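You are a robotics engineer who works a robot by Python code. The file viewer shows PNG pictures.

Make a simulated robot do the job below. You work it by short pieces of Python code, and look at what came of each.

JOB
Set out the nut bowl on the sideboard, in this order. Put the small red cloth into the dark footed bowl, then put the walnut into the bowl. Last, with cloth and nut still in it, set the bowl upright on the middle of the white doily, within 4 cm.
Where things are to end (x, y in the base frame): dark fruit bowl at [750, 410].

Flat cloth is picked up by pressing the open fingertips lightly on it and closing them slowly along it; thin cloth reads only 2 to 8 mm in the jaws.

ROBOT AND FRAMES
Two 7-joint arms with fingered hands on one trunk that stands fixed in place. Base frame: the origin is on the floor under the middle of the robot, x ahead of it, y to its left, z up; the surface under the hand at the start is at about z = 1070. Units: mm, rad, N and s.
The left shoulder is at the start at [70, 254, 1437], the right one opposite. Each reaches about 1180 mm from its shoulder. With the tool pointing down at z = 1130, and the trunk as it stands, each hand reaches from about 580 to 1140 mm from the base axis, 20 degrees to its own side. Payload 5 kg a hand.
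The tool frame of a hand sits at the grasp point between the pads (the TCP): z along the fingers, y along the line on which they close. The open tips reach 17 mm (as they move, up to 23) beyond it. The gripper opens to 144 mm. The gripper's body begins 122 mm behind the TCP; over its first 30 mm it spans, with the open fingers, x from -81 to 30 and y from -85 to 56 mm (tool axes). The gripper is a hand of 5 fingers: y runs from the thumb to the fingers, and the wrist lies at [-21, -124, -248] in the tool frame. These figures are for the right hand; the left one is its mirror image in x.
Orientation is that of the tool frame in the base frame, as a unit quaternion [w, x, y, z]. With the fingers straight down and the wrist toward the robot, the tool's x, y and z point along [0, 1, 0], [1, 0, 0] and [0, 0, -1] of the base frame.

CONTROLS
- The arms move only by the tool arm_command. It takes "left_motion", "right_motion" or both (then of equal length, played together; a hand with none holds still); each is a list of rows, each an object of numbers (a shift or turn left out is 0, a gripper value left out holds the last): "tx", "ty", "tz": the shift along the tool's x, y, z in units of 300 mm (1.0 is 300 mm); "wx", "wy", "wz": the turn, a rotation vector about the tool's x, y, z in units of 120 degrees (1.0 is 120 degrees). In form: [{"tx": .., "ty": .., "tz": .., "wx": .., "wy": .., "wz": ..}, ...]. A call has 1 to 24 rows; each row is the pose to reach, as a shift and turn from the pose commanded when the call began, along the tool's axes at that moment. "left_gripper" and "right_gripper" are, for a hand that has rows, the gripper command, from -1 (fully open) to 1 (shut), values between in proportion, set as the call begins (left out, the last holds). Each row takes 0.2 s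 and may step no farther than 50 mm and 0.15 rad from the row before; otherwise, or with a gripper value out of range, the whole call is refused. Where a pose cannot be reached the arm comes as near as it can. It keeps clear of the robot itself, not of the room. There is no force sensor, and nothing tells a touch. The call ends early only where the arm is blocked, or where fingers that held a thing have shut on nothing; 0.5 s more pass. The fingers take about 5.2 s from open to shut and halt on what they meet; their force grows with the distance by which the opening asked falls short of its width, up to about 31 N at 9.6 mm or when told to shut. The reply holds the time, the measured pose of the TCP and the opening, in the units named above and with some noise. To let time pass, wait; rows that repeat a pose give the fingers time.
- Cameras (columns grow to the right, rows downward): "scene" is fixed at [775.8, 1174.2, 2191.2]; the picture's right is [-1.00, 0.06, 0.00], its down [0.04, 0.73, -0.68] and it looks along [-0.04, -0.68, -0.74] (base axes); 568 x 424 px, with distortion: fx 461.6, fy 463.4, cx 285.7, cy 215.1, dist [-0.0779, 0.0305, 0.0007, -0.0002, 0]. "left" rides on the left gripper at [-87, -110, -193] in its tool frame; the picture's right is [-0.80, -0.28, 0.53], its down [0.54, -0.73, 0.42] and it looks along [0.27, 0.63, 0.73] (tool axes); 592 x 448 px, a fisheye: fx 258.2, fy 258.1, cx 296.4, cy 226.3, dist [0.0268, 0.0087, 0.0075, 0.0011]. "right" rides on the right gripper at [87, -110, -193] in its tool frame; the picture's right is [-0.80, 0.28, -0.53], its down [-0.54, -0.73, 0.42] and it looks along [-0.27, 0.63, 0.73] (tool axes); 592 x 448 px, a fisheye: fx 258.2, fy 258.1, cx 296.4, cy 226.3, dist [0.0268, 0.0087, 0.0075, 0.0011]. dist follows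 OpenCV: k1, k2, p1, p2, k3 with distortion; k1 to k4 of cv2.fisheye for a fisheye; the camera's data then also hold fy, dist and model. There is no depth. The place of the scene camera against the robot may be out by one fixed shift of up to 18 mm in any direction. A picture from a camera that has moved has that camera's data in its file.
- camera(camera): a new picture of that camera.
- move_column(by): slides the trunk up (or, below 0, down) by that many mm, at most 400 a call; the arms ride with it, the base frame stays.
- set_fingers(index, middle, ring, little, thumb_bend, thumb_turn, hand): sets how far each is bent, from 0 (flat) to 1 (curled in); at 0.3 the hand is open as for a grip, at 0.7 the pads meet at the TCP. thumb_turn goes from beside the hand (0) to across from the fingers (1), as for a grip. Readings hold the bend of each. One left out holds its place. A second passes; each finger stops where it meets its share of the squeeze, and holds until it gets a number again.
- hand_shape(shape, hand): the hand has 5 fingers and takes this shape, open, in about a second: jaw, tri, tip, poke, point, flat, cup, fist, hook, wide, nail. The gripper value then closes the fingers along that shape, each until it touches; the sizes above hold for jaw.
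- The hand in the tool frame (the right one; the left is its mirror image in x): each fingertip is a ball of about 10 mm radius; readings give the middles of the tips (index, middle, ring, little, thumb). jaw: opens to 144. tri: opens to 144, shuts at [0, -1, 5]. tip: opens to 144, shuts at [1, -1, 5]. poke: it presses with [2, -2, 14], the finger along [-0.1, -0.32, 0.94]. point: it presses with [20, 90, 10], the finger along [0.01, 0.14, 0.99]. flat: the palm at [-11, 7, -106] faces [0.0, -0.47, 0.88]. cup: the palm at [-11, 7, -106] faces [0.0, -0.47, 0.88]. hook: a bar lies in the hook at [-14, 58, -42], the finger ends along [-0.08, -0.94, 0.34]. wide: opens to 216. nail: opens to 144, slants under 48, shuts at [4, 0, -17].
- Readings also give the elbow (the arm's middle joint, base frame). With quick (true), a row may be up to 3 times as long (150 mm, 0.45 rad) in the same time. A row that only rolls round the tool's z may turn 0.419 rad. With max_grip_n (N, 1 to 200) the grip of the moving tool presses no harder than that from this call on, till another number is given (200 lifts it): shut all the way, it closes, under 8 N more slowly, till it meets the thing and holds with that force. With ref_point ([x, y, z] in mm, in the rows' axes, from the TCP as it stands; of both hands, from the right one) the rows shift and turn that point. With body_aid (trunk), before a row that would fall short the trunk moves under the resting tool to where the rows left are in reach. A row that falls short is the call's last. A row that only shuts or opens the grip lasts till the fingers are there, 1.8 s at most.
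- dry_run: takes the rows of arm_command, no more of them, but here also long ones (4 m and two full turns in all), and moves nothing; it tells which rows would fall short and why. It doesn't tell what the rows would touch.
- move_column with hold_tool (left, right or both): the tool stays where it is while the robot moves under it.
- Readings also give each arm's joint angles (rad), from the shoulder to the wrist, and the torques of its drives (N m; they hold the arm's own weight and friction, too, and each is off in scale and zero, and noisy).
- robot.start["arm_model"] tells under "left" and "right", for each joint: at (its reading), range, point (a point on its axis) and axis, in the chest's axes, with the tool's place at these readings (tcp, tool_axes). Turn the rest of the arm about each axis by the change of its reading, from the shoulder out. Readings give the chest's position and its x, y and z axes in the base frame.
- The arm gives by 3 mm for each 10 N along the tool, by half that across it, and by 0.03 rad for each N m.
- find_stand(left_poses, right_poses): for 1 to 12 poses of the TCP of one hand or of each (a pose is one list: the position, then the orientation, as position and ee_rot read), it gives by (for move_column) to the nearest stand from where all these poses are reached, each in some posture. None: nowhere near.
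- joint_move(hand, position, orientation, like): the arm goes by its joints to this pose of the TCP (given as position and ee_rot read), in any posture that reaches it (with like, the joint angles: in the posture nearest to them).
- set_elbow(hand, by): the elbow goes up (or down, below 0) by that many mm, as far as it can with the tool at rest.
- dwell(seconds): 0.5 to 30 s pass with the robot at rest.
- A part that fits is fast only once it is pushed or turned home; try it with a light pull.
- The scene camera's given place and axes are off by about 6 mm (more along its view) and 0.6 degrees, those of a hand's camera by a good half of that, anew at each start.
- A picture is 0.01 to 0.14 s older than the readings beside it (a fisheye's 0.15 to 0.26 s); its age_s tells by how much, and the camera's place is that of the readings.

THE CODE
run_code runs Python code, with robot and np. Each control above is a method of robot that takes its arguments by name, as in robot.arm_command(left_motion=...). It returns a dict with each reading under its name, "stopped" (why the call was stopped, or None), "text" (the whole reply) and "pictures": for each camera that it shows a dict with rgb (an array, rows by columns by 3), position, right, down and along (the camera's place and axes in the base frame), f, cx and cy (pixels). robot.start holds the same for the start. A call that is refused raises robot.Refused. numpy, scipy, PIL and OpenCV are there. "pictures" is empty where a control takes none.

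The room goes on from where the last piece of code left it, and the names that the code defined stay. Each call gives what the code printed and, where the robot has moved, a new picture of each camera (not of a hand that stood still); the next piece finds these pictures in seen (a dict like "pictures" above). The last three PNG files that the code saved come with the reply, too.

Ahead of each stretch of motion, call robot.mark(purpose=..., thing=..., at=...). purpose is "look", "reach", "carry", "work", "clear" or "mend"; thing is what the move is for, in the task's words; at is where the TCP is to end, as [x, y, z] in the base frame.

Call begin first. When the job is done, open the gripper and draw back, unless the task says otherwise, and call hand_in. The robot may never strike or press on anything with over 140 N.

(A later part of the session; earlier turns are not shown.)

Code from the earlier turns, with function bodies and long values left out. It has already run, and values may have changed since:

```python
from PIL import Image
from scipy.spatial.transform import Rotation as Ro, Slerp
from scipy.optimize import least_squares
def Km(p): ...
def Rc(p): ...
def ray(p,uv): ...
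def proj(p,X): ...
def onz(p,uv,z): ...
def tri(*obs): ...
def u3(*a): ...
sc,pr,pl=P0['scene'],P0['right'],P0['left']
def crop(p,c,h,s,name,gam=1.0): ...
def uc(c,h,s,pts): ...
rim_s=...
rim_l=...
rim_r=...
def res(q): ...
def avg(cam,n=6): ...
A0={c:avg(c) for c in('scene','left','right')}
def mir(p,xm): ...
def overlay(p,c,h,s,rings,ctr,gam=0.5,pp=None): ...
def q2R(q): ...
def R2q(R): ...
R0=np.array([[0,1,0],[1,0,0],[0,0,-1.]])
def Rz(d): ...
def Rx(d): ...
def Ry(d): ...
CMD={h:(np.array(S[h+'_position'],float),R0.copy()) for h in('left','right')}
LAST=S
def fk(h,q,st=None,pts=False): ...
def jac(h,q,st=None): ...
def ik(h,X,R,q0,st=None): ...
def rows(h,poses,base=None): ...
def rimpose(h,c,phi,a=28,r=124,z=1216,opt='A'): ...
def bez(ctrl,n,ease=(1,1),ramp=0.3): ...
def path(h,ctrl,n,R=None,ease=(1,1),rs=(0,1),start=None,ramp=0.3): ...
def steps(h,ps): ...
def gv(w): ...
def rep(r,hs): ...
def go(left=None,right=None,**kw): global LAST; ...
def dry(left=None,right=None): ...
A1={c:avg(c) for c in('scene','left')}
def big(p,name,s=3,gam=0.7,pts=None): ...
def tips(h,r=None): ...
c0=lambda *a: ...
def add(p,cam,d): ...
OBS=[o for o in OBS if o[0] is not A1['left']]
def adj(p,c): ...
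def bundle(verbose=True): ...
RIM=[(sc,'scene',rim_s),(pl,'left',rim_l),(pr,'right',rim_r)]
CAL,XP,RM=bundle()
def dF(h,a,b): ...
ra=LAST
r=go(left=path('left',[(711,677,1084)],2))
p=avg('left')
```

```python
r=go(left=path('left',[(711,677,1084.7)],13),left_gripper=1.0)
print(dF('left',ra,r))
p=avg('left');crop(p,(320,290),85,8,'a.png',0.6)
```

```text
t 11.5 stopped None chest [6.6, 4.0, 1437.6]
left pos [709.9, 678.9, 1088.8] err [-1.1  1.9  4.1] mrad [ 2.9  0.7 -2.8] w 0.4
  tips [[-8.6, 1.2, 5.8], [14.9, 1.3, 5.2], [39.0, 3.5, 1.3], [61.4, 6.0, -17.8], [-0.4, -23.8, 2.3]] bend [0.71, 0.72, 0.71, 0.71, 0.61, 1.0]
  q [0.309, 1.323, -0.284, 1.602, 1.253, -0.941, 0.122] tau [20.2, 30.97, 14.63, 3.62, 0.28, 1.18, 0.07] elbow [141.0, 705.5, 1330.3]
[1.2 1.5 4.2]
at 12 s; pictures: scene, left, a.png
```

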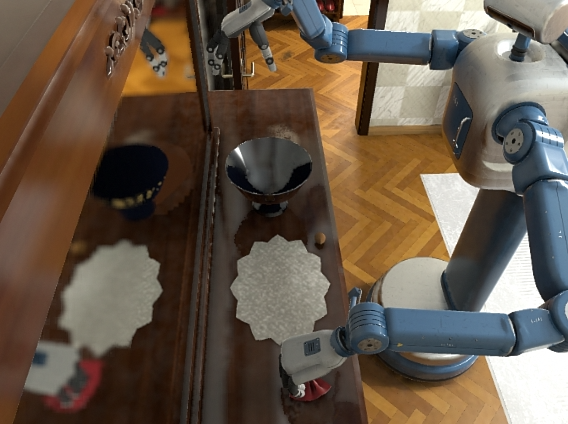

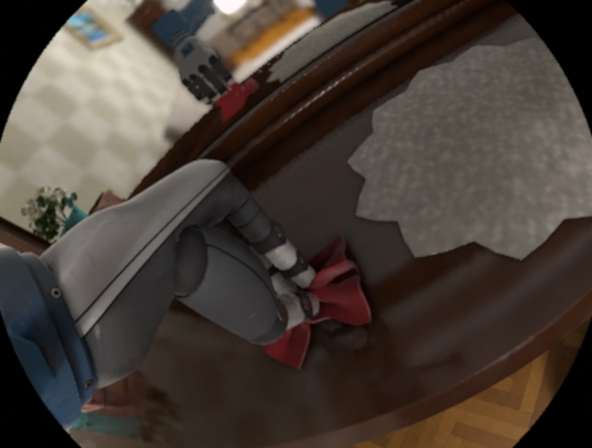

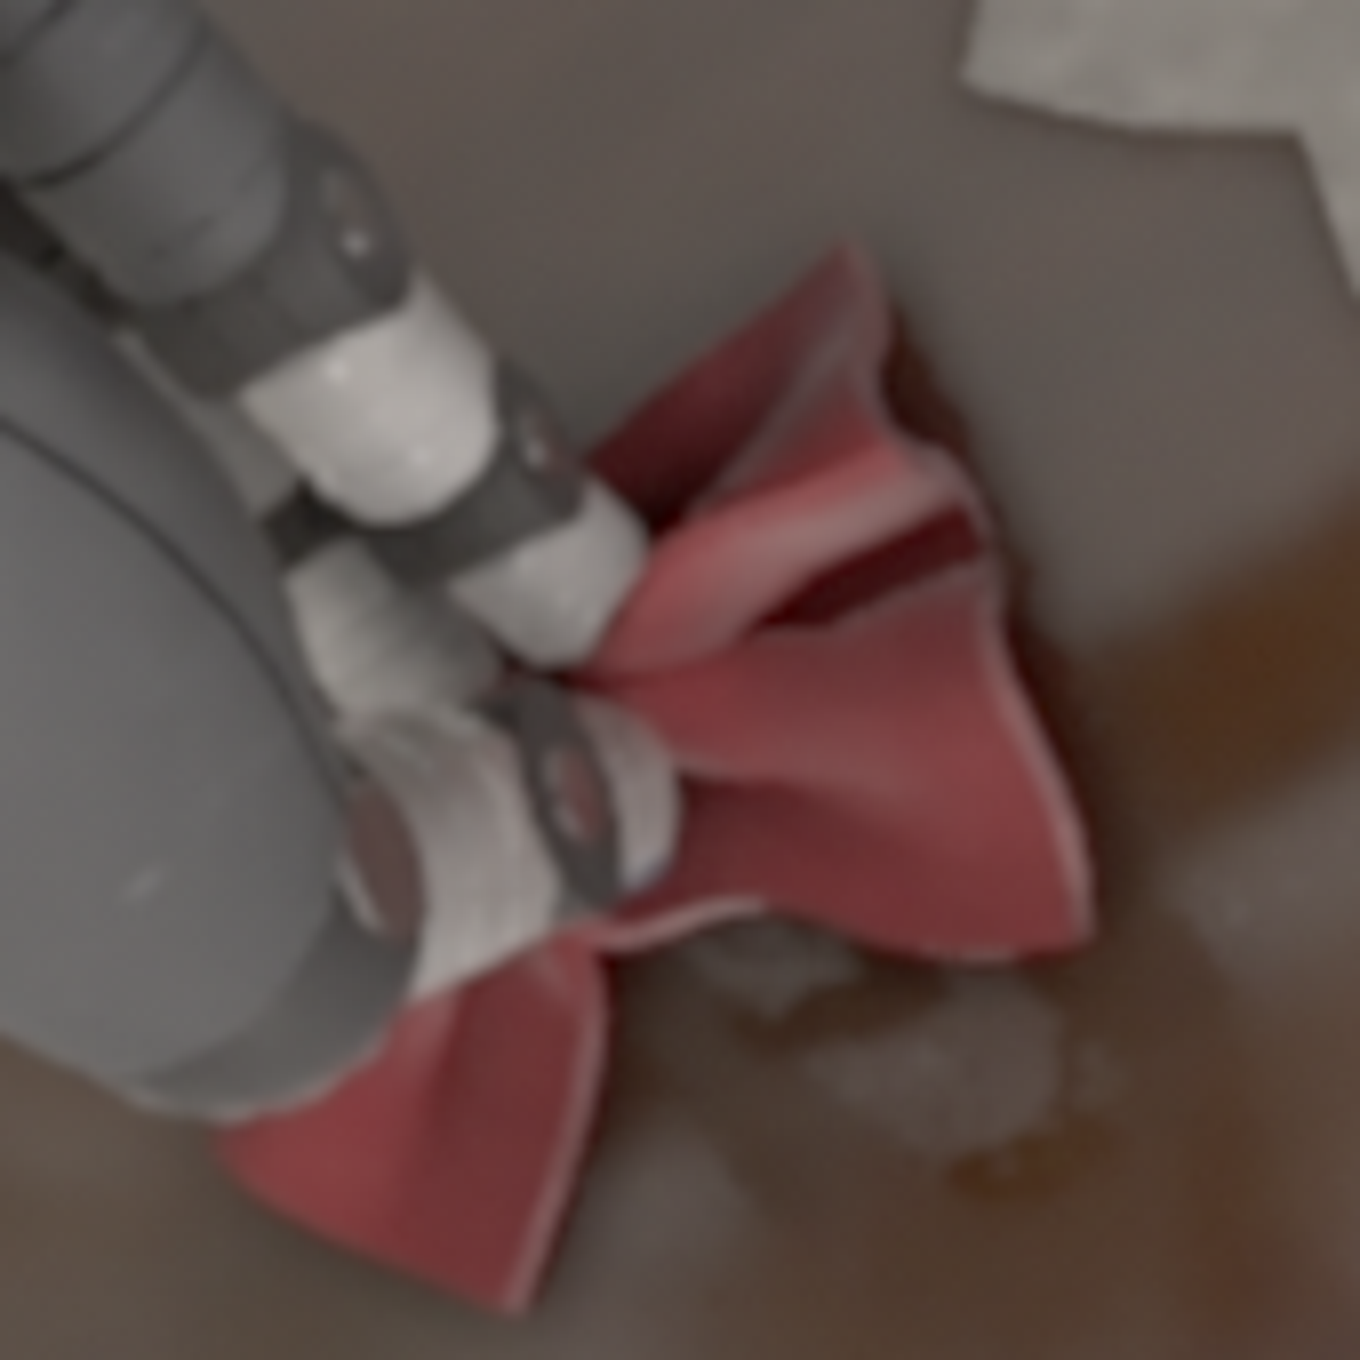

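```python
robot.mark(purpose='carry',thing='small red cloth',at=[772,72,1180])
r=go(left=path('left',[(711,677,1170),(716,640,1235)],6))
p=avg('left');crop(p,(320,290),85,8,'a.png',0.6);A2=p
crop(p,(230,110),70,8,'b.png',0.7)
```

```text
t 13.3 stopped None chest [8.9, 4.7, 1437.6]
left pos [714.2, 641.8, 1234.4] err [-1.8  1.8 -0.6] mrad [ 2.9  0.7 -2.8] w 0.4
  tips [[-8.6, 1.2, 5.8], [14.9, 1.3, 5.2], [39.0, 3.5, 1.3], [61.4, 6.0, -17.8], [-0.4, -23.8, 2.3]] bend [0.71, 0.72, 0.71, 0.71, 0.61, 1.0]
  q [0.571, 1.319, -0.271, 1.695, 1.255, -1.239, 0.194] tau [25.9, 29.12, 18.67, 2.67, 0.15, 2.17, 0.1] elbow [165.5, 707.1, 1349.8]
at 13 s; pictures: scene, left, a.png, b.png
```

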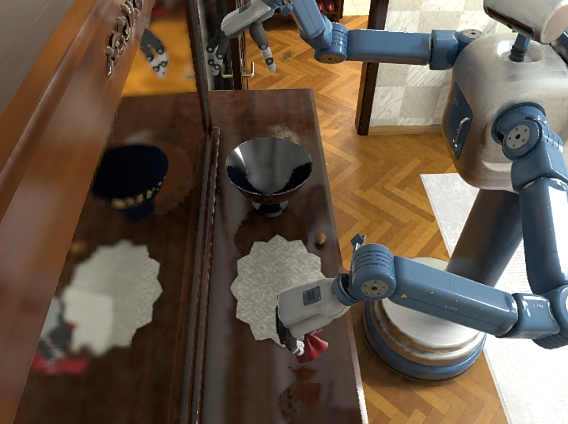

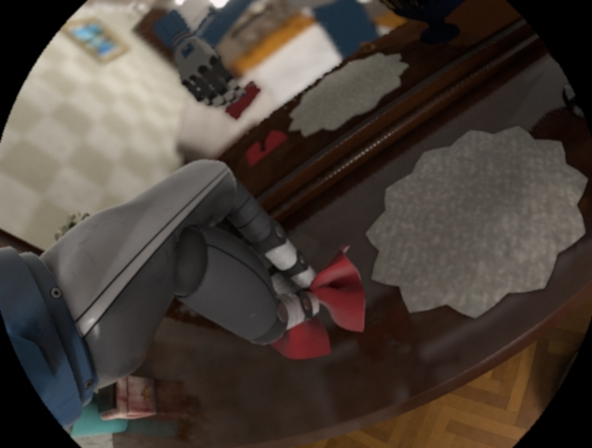

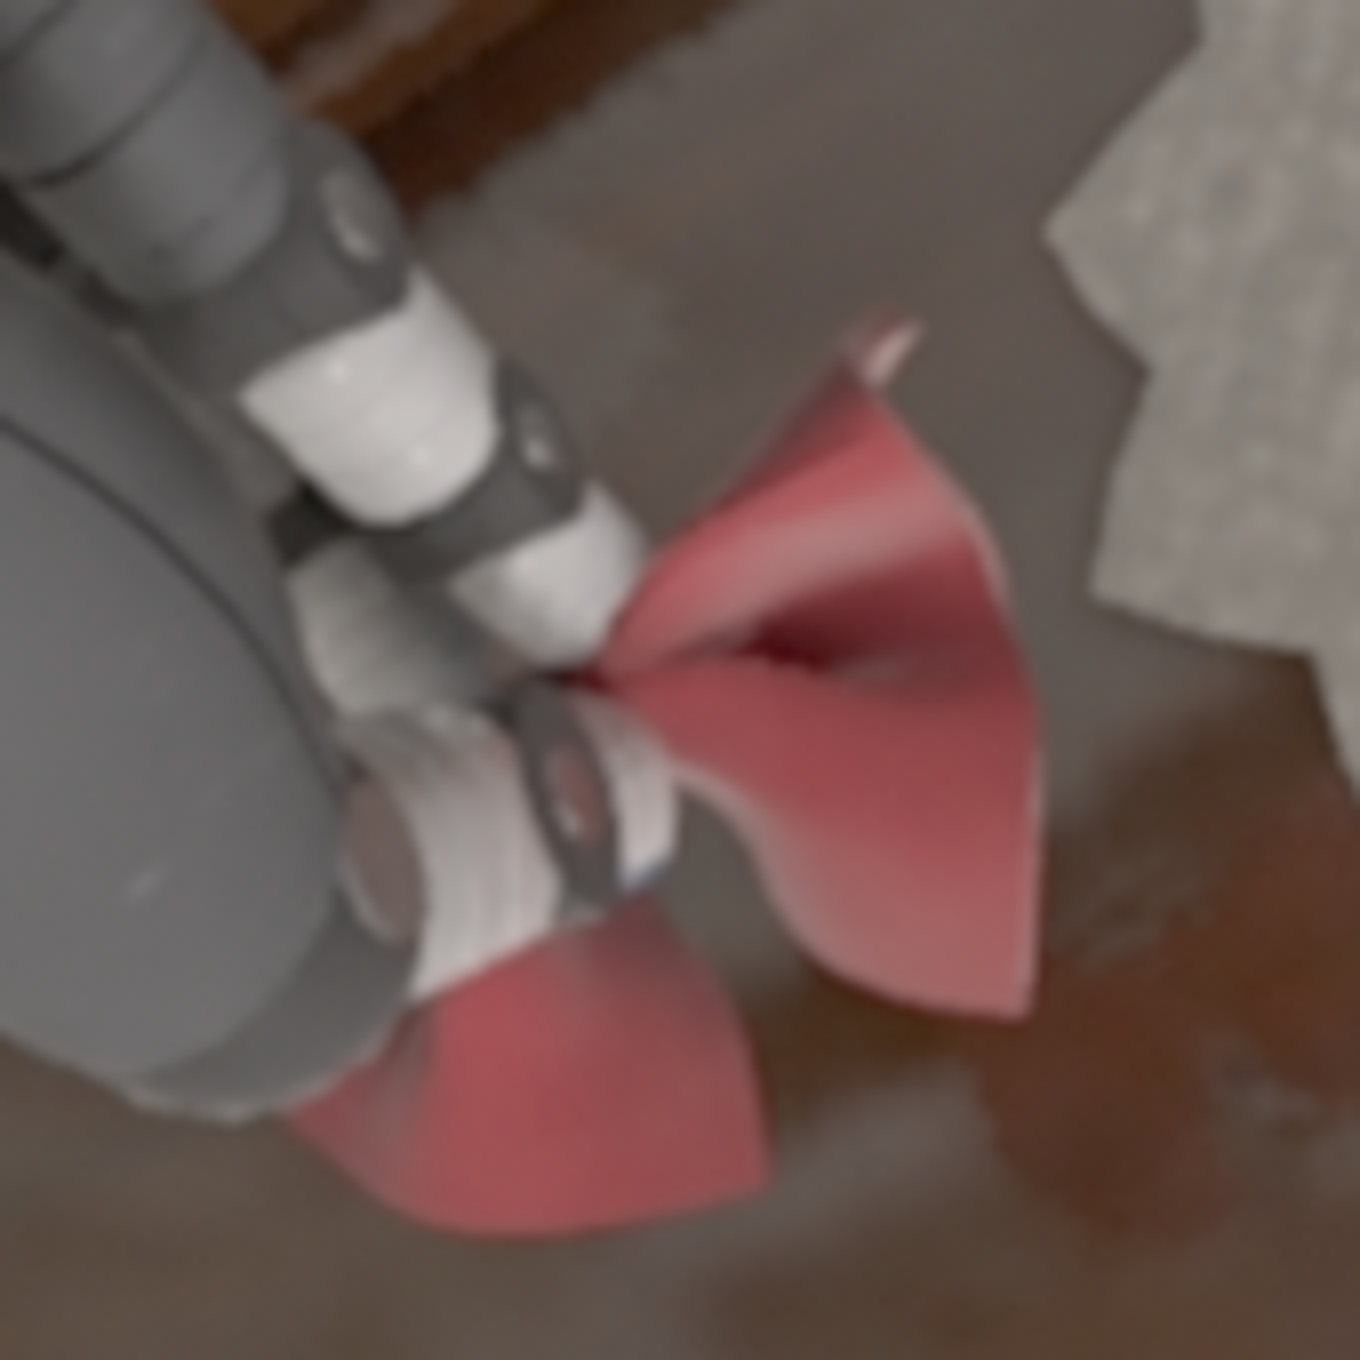

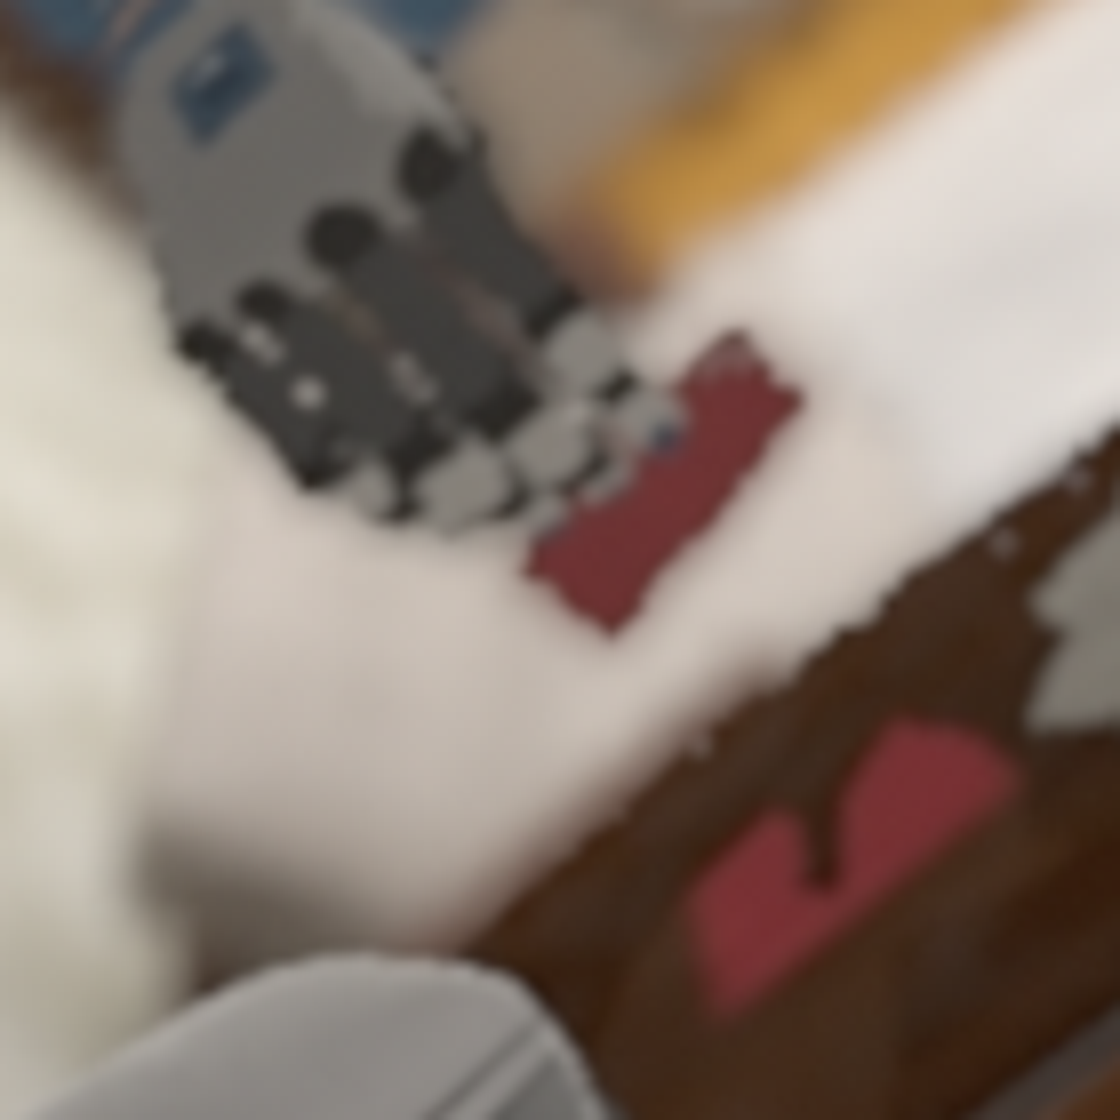

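```python
B=RM[:2].copy()
HAND=np.array([[x,y,z] for x in(-30,25,80) for y,z in[(-45,0),(40,0),(0,16),(-65,-60),(65,-60),(-85,-130),(60,-130),(-120,-200),(0,-190)]]+[[-100,-120,-185]],float)
def clear(h,ps,pts=HAND,c=None):
    c=B if c is None else c; out=[]
    prof=np.array([(135,1246),(126,1228),(117,1208),(106,1188),(94,1168),(78,1150),(58,1138),(30,1130),(0,1130),(60,1075)],float)
    for p,R in ps:
        X=p+(pts*([1,1,1] if h=='left' else [-1,1,1]))@R.T;rz=np.c_[np.hypot(X[:,0]-c[0],X[:,1]-c[1]),X[:,2]]
        out.append(np.linalg.norm(rz[:,None]-prof[None],axis=2).min())
    return np.array(out).round()
Rb=Rz(-15)@R0
ps=path('left',[(728,520,1370),(768,150,1370),(776,72,1420),(776,72,1185)],20,R=Rb,rs=(0,0.8))
print(np.array([p for p,R in ps]));print(clear('left',ps));print(clear('left',ps,np.array([[x,y,55.] for x in(-60,0,70) for y in(-45,30)])))
dry(left=ps)
```

```text
[[ 716.4  635.9 1239.4]
 [ 717.7  623.1 1251.5]
 [ 720.   600.9 1268.4]
 [ 723.3  569.4 1286.7]
 [ 727.3  530.9 1304.3]
 [ 731.8  488.1 1319.7]
 [ 736.5  443.9 1332.5]
 [ 741.2  399.1 1343. ]
 [ 746.   353.9 1351.4]
 [ 750.9  308.4 1357.9]
 [ 755.8  262.6 1361.9]
 [ 760.7  216.7 1362.6]
 [ 765.5  171.  1358. ]
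 [ 770.1  127.6 1343.2]
 [ 773.6   94.9 1312.2]
 [ 775.2   79.4 1272.8]
 [ 775.8   74.  1236.7]
 [ 776.    72.3 1208.7]
 [ 776.    72.  1191. ]
 [ 776.    72.  1185. ]]
[392. 379. 357. 327. 291. 252. 214. 177. 143. 117. 102. 104.  98.  82.  63.  49.  36.  26.  17.  17.]
[368. 353. 328. 295. 256. 213. 171. 129.  92.  65.  62.  62.  61.  42.  39.  36.  22.   4.   9.   7.]
[(np.float64(46.2), 0.021)]
every row is in reach
left fingertips at the last pose, as now bent (base frame): [[774.0, 65.0, 1178.0], [780.0, 88.0, 1178.0], [788.0, 110.0, 1182.0], [797.0, 131.0, 1201.0], [752.0, 80.0, 1180.0]]
at 13 s; pictures: scene
```

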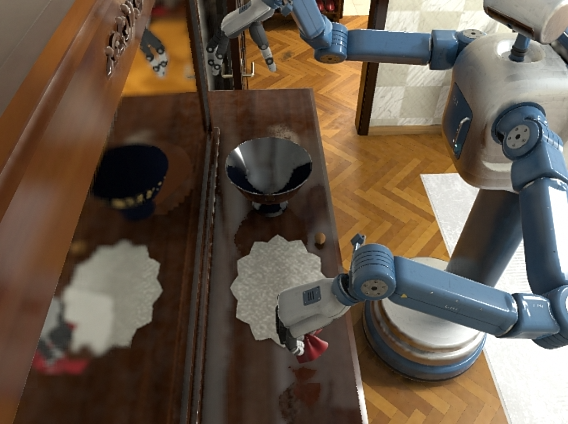

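```python
ps=path('left',[(728,520,1365),(768,150,1360),(776,72,1410),(776,72,1188)],20,R=Rb,rs=(0,0.8))
robot.mark(purpose='carry',thing='small red cloth',at=[776,72,1188])
r=go(left=ps)
A3={c:avg(c) for c in('scene','left','right')}
big(A3['left'],'a.png');big(A3['right'],'b.png',s=2,gam=0.55)
```

```text
t 17.6 stopped None chest [8.7, 1.2, 1436.1]
left pos [773.3, 71.7, 1187.9] err [-2.7 -0.3 -0.1] mrad [-4.   2.  -0.4] w 0.3
  tips [[-8.6, 1.2, 5.8], [14.9, 1.3, 5.2], [39.0, 3.5, 1.3], [61.4, 6.0, -17.8], [-1.2, -24.0, 3.0]] bend [0.7, 0.72, 0.71, 0.71, 0.61, 1.0]
  q [1.031, 0.489, -0.859, 1.864, 0.721, -1.609, 0.703] tau [42.05, 2.56, 15.28, 6.9, -0.91, 1.62, 0.11] elbow [447.0, 449.9, 1238.7]
at 18 s; pictures: scene, left, a.png, b.png
```

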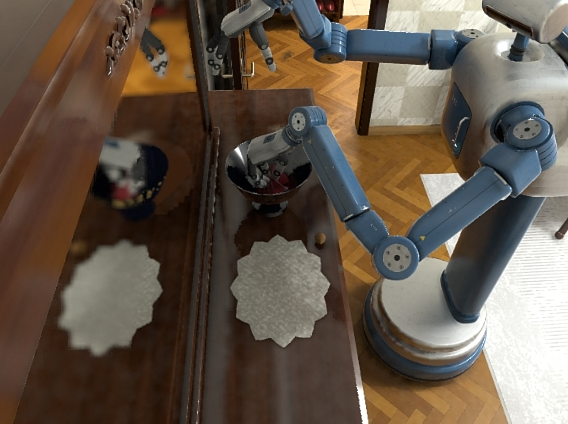

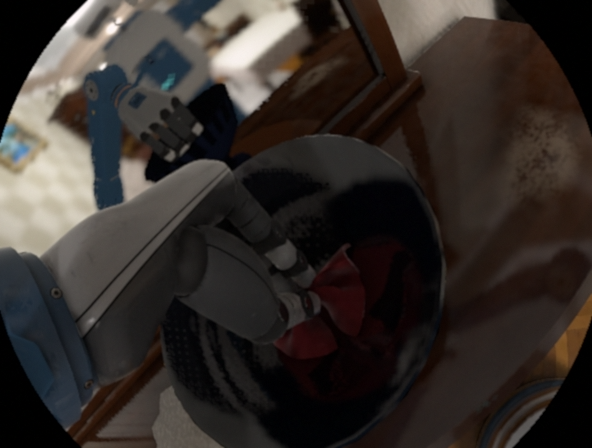

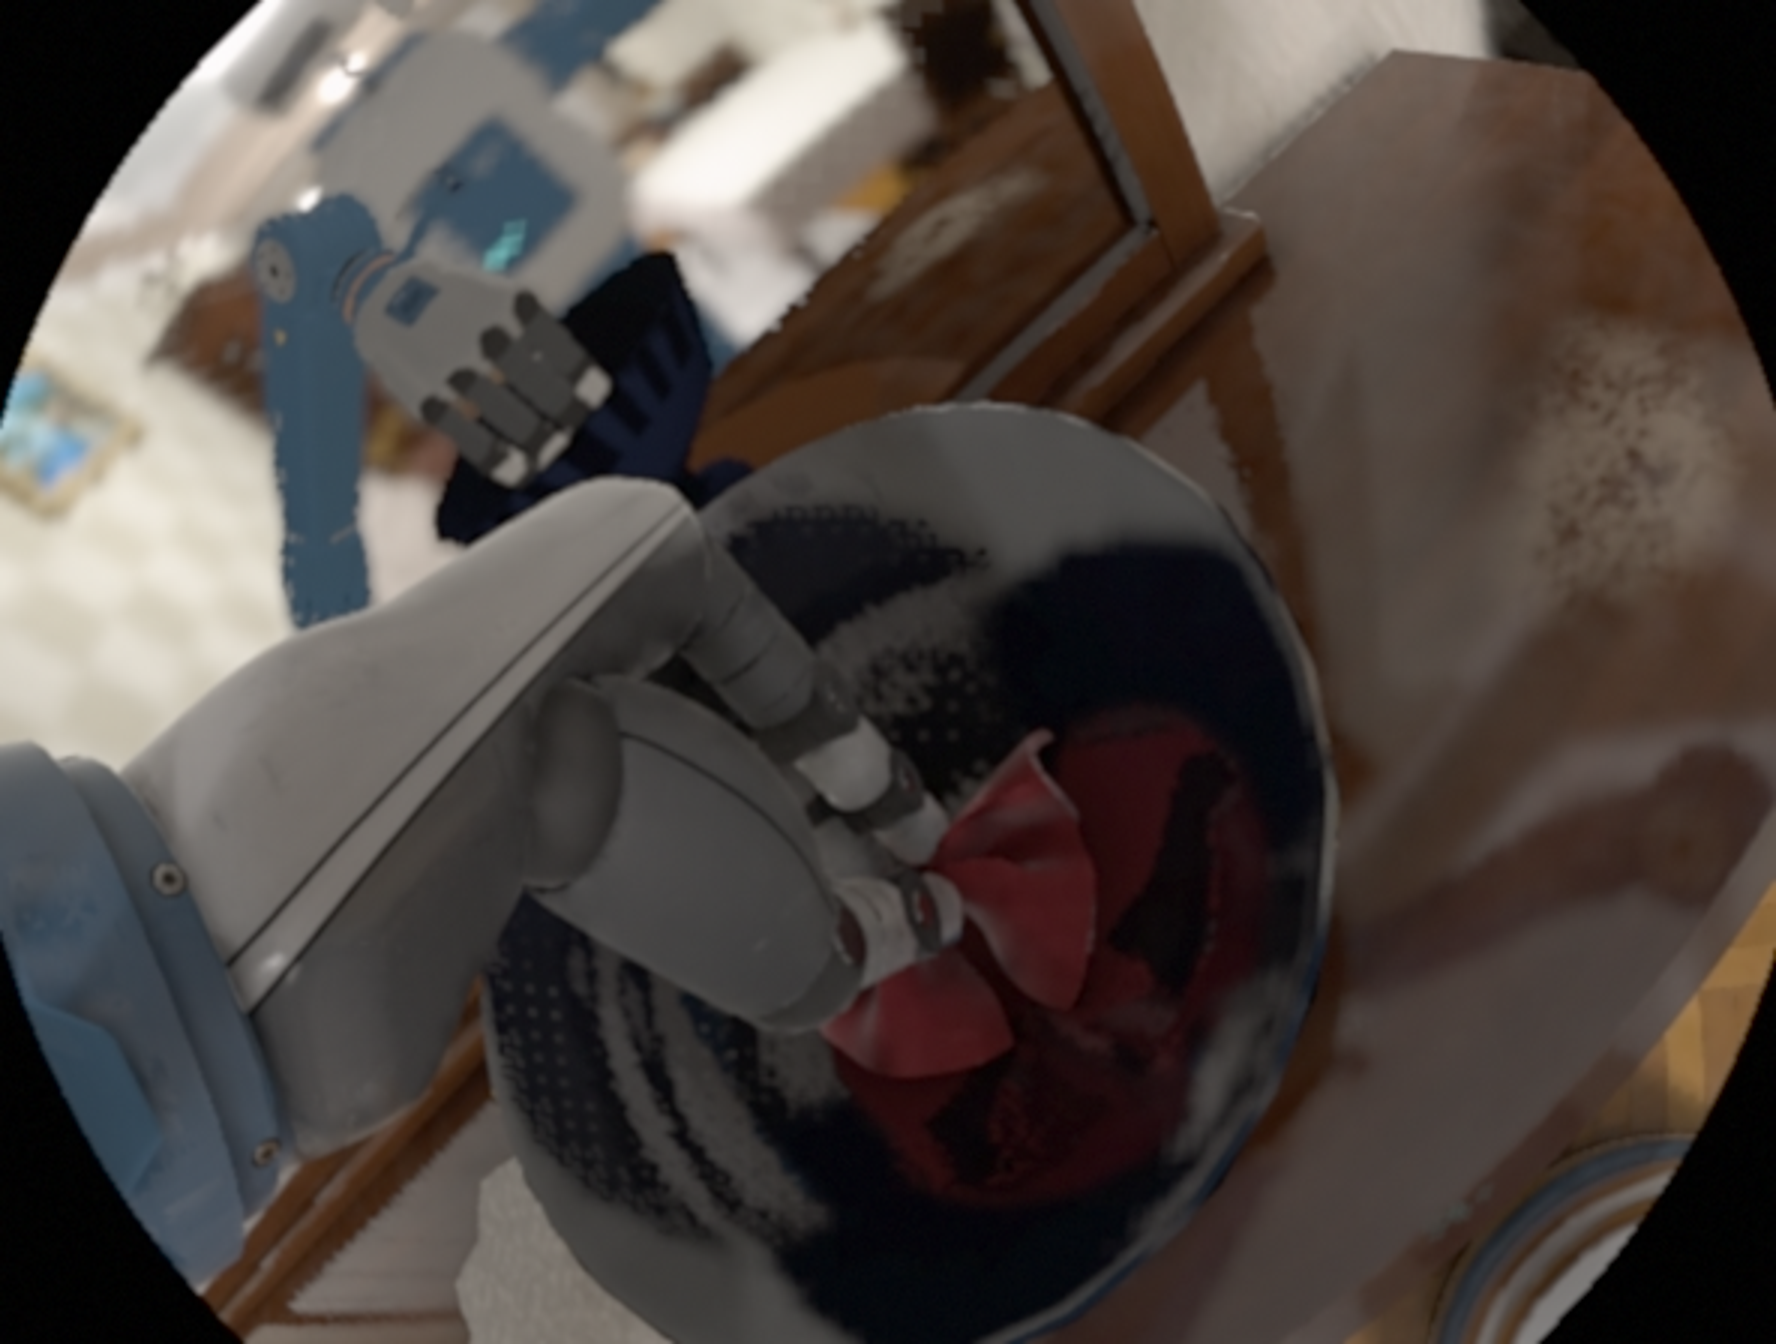

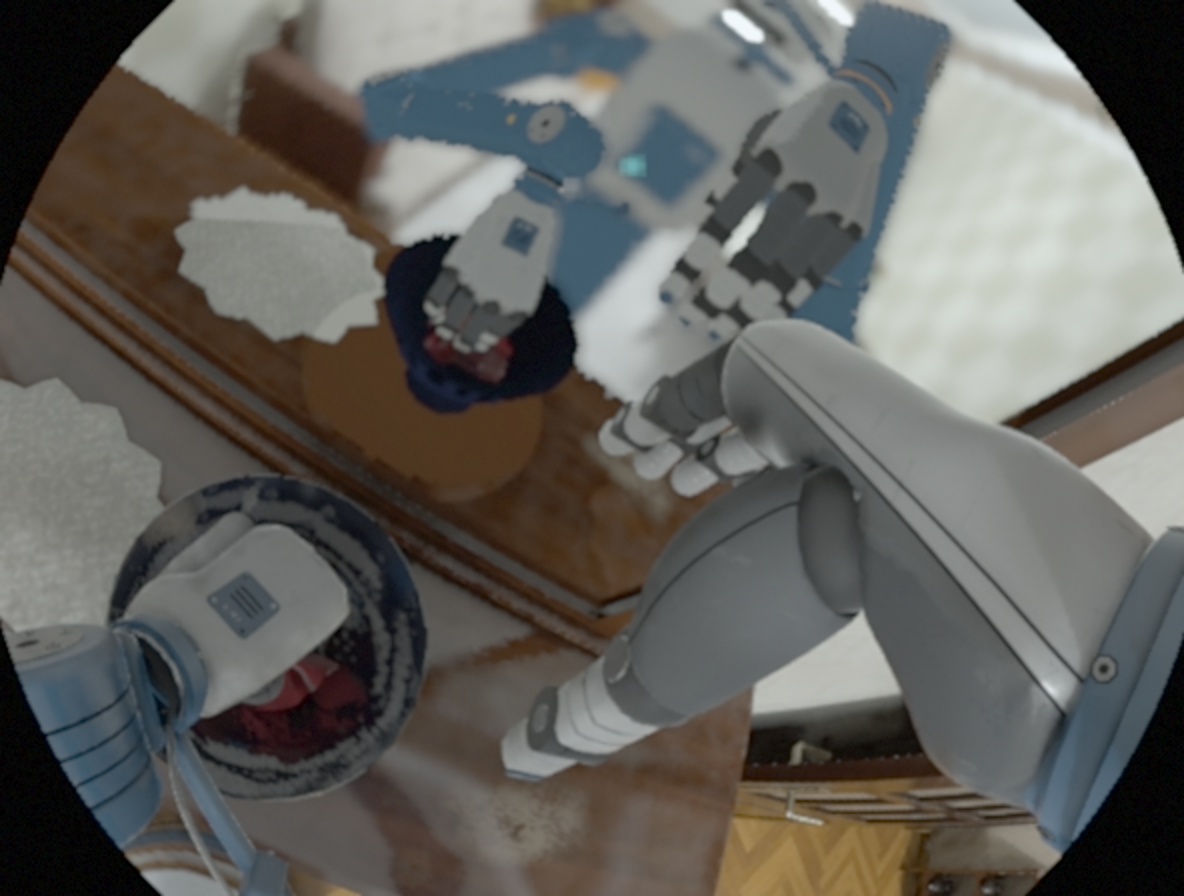

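```python
rim_l3=u3((720,497),(800,448),(880,416),(970,401),(1060,412),(1150,452),(1220,510),(1280,600),(1320,690),(1339,800),(1333,900),(1310,1010),(1268,1115),(1200,1210),(1120,1285),(1050,1328),(630,1303),(560,1225),(510,1130),(485,1030))
RIM.append((A3['left'],'left',rim_l3))
CAL,XP,RM=bundle();B=RM[:2].copy()
rings=[(RM[3],RM[2]),(RM[3]-22,RM[2]-40),(RM[3]-44,RM[2]-80),(25,RM[2]-125),(60,1072)]
pa=adj(A3['left'],CAL['left'])
Image.fromarray(overlay(pa,(200,135),65,10,rings,B,0.45,pp=mir(pa,990))).save('a.png')
Image.fromarray(overlay(pa,(310,290),160,4,rings[:1],B,0.55)).save('b.png')
```

```text
rms 0.7352116185247181 {'scene': array([ 0.2, -6.7, 14.5, -0.8, -1.3, -6.8]), 'left': array([ 1.3, -1. , -4.5,  3.8,  1.5,  3.9]), 'right': array([-1.1, -1.7,  3.9,  0.7, -4.7,  8.1])} 
rim [ 769.9   78.5 1244.   135.1] [2.3 1.9 2.5 0.3] doily z 1071.4 2.6 centre [ 748.6  409.5 1071.4]
{'c0': array([ 771.2,  617.9, 1073.8]), 'c1': array([ 641.1,  619.6, 1075.4]), 'c2': array([ 779.1,  746.1, 1076.9]), 'c3': array([ 649.8,  748. , 1076.2]), 'n': array([ 617.9,  248.9, 1083.5])}
at 18 s; pictures: a.png, b.png
```

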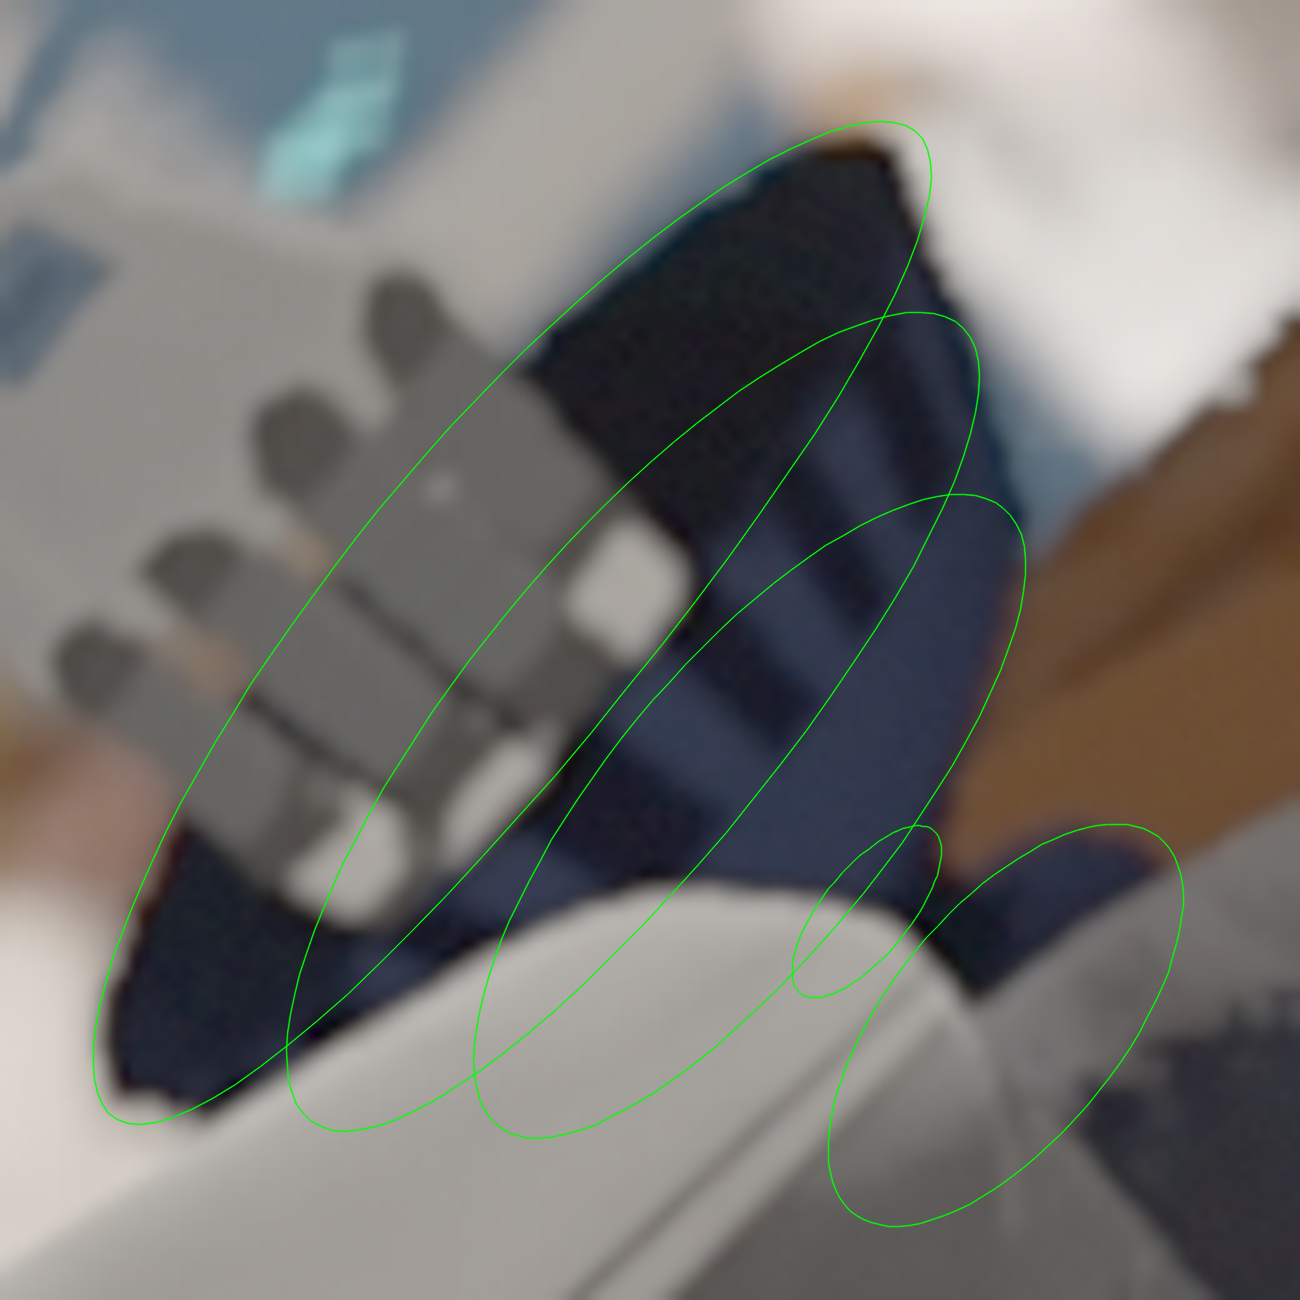

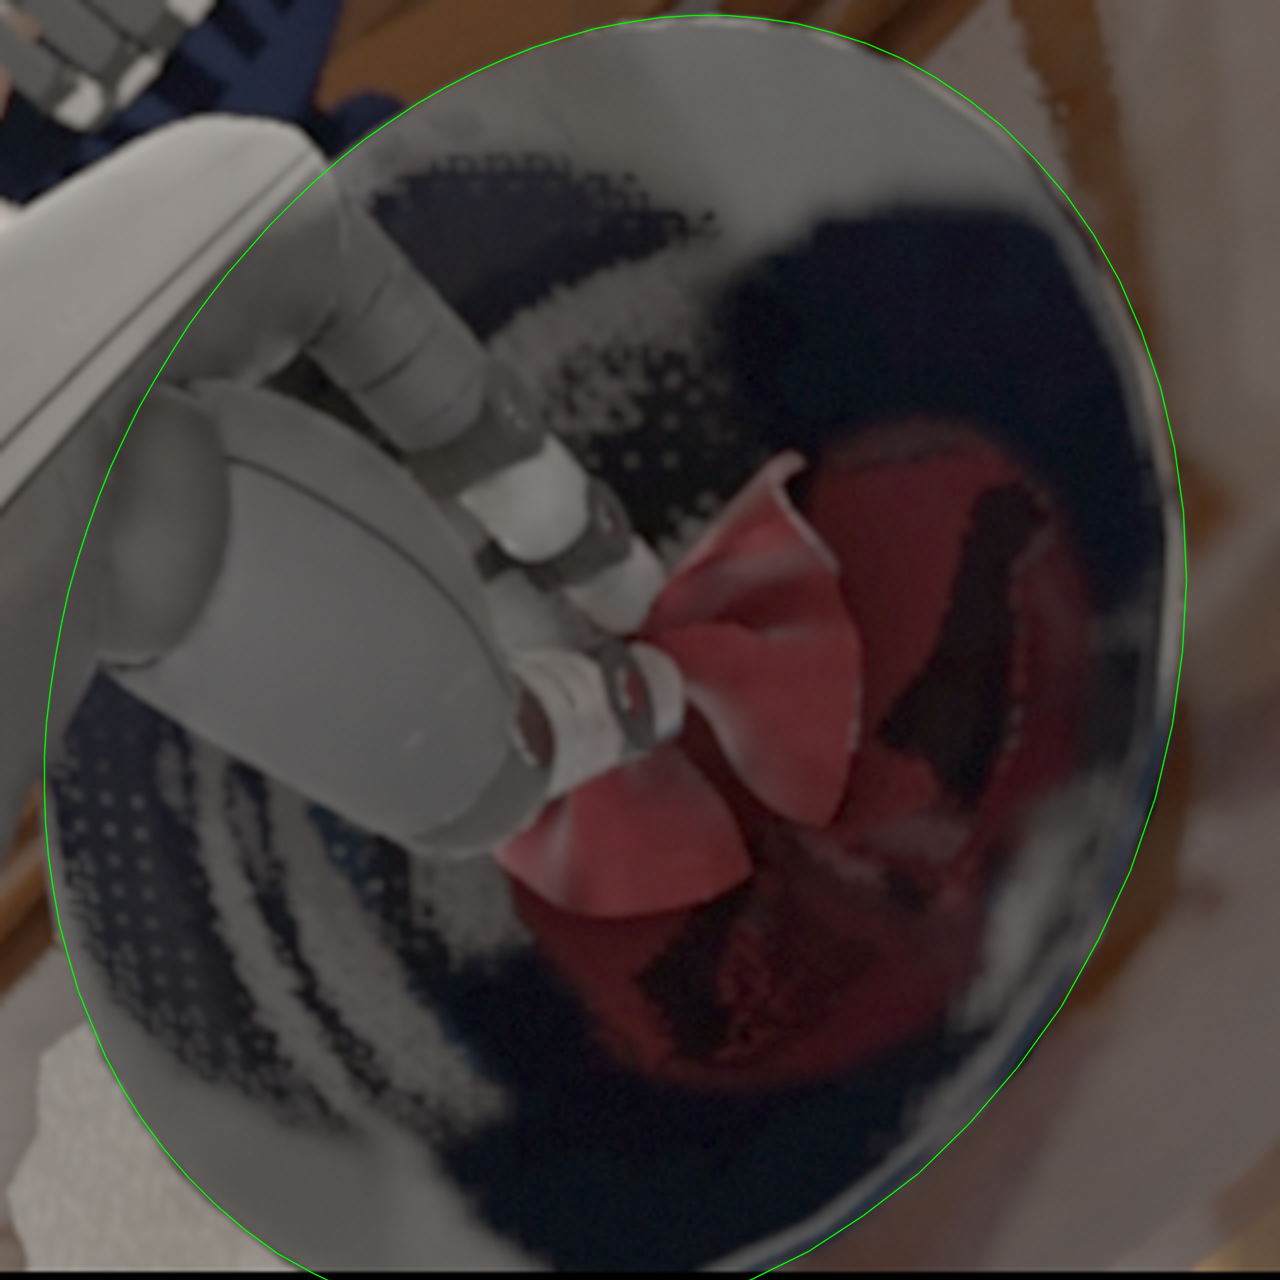

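```python
robot.mark(purpose='clear',thing='small red cloth',at=[776,72,1176])
r=go(left=path('left',[(776,72,1176)],5,ease=(0,1),ramp=0.7),left_gripper=gv(60))
```

```text
t 19.0 stopped None chest [8.6, 1.2, 1436.1]
left pos [774.0, 72.0, 1175.2] err [-2.   0.  -0.8] mrad [-4.   2.  -0.4] w 60.1
  tips [[-9.3, 40.0, 6.1], [16.4, 39.8, 5.1], [39.0, 40.0, 0.7], [60.7, 42.7, -18.2], [-0.3, -42.5, 3.9]] bend [0.53, 0.53, 0.53, 0.54, 0.53, 1.0]
  q [1.014, 0.492, -0.864, 1.861, 0.709, -1.59, 0.7] tau [41.31, 2.7, 15.62, 7.23, -0.91, 1.71, 0.07] elbow [440.9, 450.0, 1232.9]
at 19 s; pictures: scene, left
```

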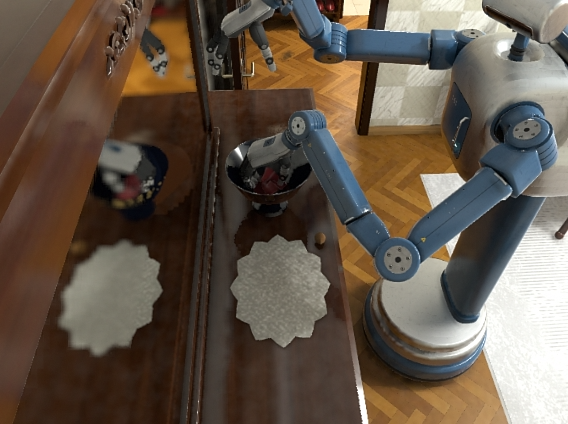

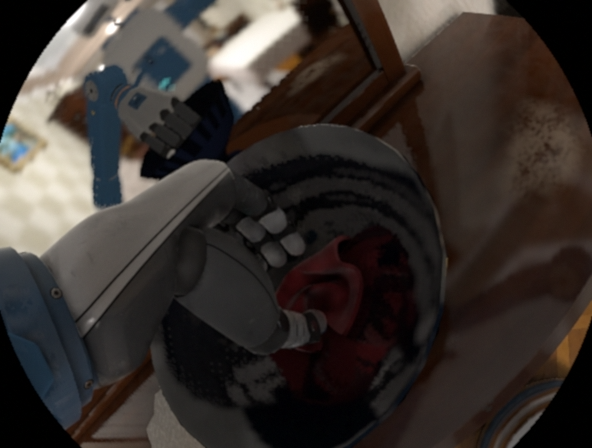

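```python
def handpts(w):
    a=w/2+22;side=np.array([(-a,14),(-a-8,-40),(-80,-90),(-88,-140),(-125,-200)],float);side2=np.array([(a,14),(a+14,-35),(max(a+14,66),-80),(58,-135),(0,-195)],float)
    out=[]
    for s in(side,side2):
        for z in np.arange(14,-196,-10.):
            y=np.interp(-z,-s[:,1],s[:,0])
            for x in((-22 if z>-40 else -32),0,25,50,(72 if z>-40 else 82)):
                if s is side and z>-70 and x>20: continue
                if x>60 and z>-6: continue
                out.append((x,y,z))
    return np.array(out+[(-105,-125,-175),(-100,-90,-175),(-60,-90,-180)])
Rn=Rz(3)@R0
ps=path('left',[(772,76,1370),(700,160,1380),(600,270,1400),(619,246,1270),(619,246,1135)],18,R=Rn,rs=(0.1,0.8),ramp=0.25)
print(np.array([p for p,R in ps]));print(clear('left',ps,handpts(60)));dry(left=ps)
```

```text
[[ 775.8   72.2 1182.2]
 [ 775.    73.1 1200. ]
 [ 772.6   75.8 1227.1]
 [ 766.9   82.2 1259.5]
 [ 757.    93.6 1291.9]
 [ 742.2  110.4 1319.9]
 [ 723.1  132.1 1341. ]
 [ 700.8  157.1 1353.5]
 [ 677.   183.7 1355.9]
 [ 654.   209.1 1346.1]
 [ 635.8  229.  1322.9]
 [ 625.   240.6 1290.8]
 [ 620.   245.6 1255.7]
 [ 618.4  247.  1220. ]
 [ 618.5  246.8 1186.4]
 [ 618.8  246.2 1159.1]
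 [ 619.   246.  1141.2]
 [ 619.   246.  1135. ]]
[12. 22. 33. 47. 66. 76. 83. 94. 96. 86. 65. 45. 40. 35. 28. 28. 29. 29.]
[(np.float64(35.8), 0.03)]
every row is in reach
left fingertips at the last pose, as now bent (base frame): [[658.0, 240.0, 1127.0], [657.0, 265.0, 1128.0], [656.0, 288.0, 1132.0], [658.0, 310.0, 1151.0], [576.0, 245.0, 1129.0]]
at 19 s; pictures: scene
```

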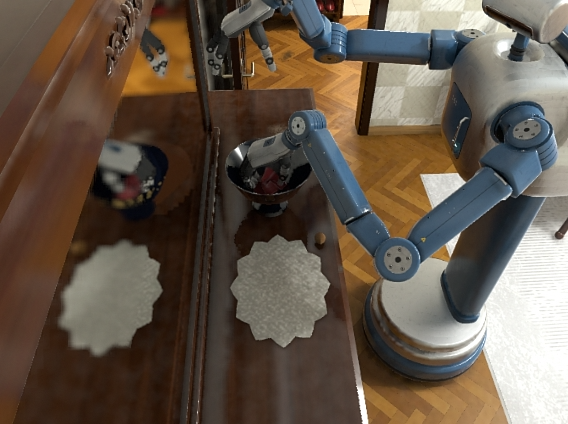

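```python
ps=path('left',[(774,74,1340),(700,160,1330),(598,274,1360),(617,249,1260),(620,246,1130)],16,R=Rn,rs=(0.1,0.8),ramp=0.25)
cl=clear('left',ps,handpts(60));print(cl,steps('left',ps))
assert cl[2:].min()>24
robot.mark(purpose='reach',thing='walnut',at=[619,246,1090])
r=go(left=ps)
A4={c:avg(c) for c in('scene','left','right')}
big(adj(A4['left'],CAL['left']),'a.png',pts=np.vstack([tips('left'),XP['n']]));crop(A4['right'],(110,320),110,5,'b.png',0.55)
```

```text
[12. 24. 35. 49. 58. 53. 59. 61. 53. 39. 39. 37. 29. 28. 29. 29.] (np.float64(36.4), 0.034)
t 23.2 stopped None chest [8.7, 1.9, 1434.9]
left pos [619.8, 245.9, 1129.1] err [-0.2 -0.1 -0.9] mrad [-1.5  4.2 -4.3] w 60.1
  tips [[-9.3, 40.0, 6.1], [16.4, 39.8, 5.1], [39.0, 40.0, 0.7], [60.7, 42.7, -18.2], [-0.3, -42.5, 3.9]] bend [0.53, 0.53, 0.53, 0.53, 0.53, 1.0]
  q [0.895, 1.012, -0.942, 2.332, 0.737, -1.576, 1.152] tau [29.0, 10.73, 15.18, 4.21, -1.65, 0.7, 0.12] elbow [297.8, 635.0, 1281.3]
at 23 s; pictures: scene, left, a.png, b.png
```

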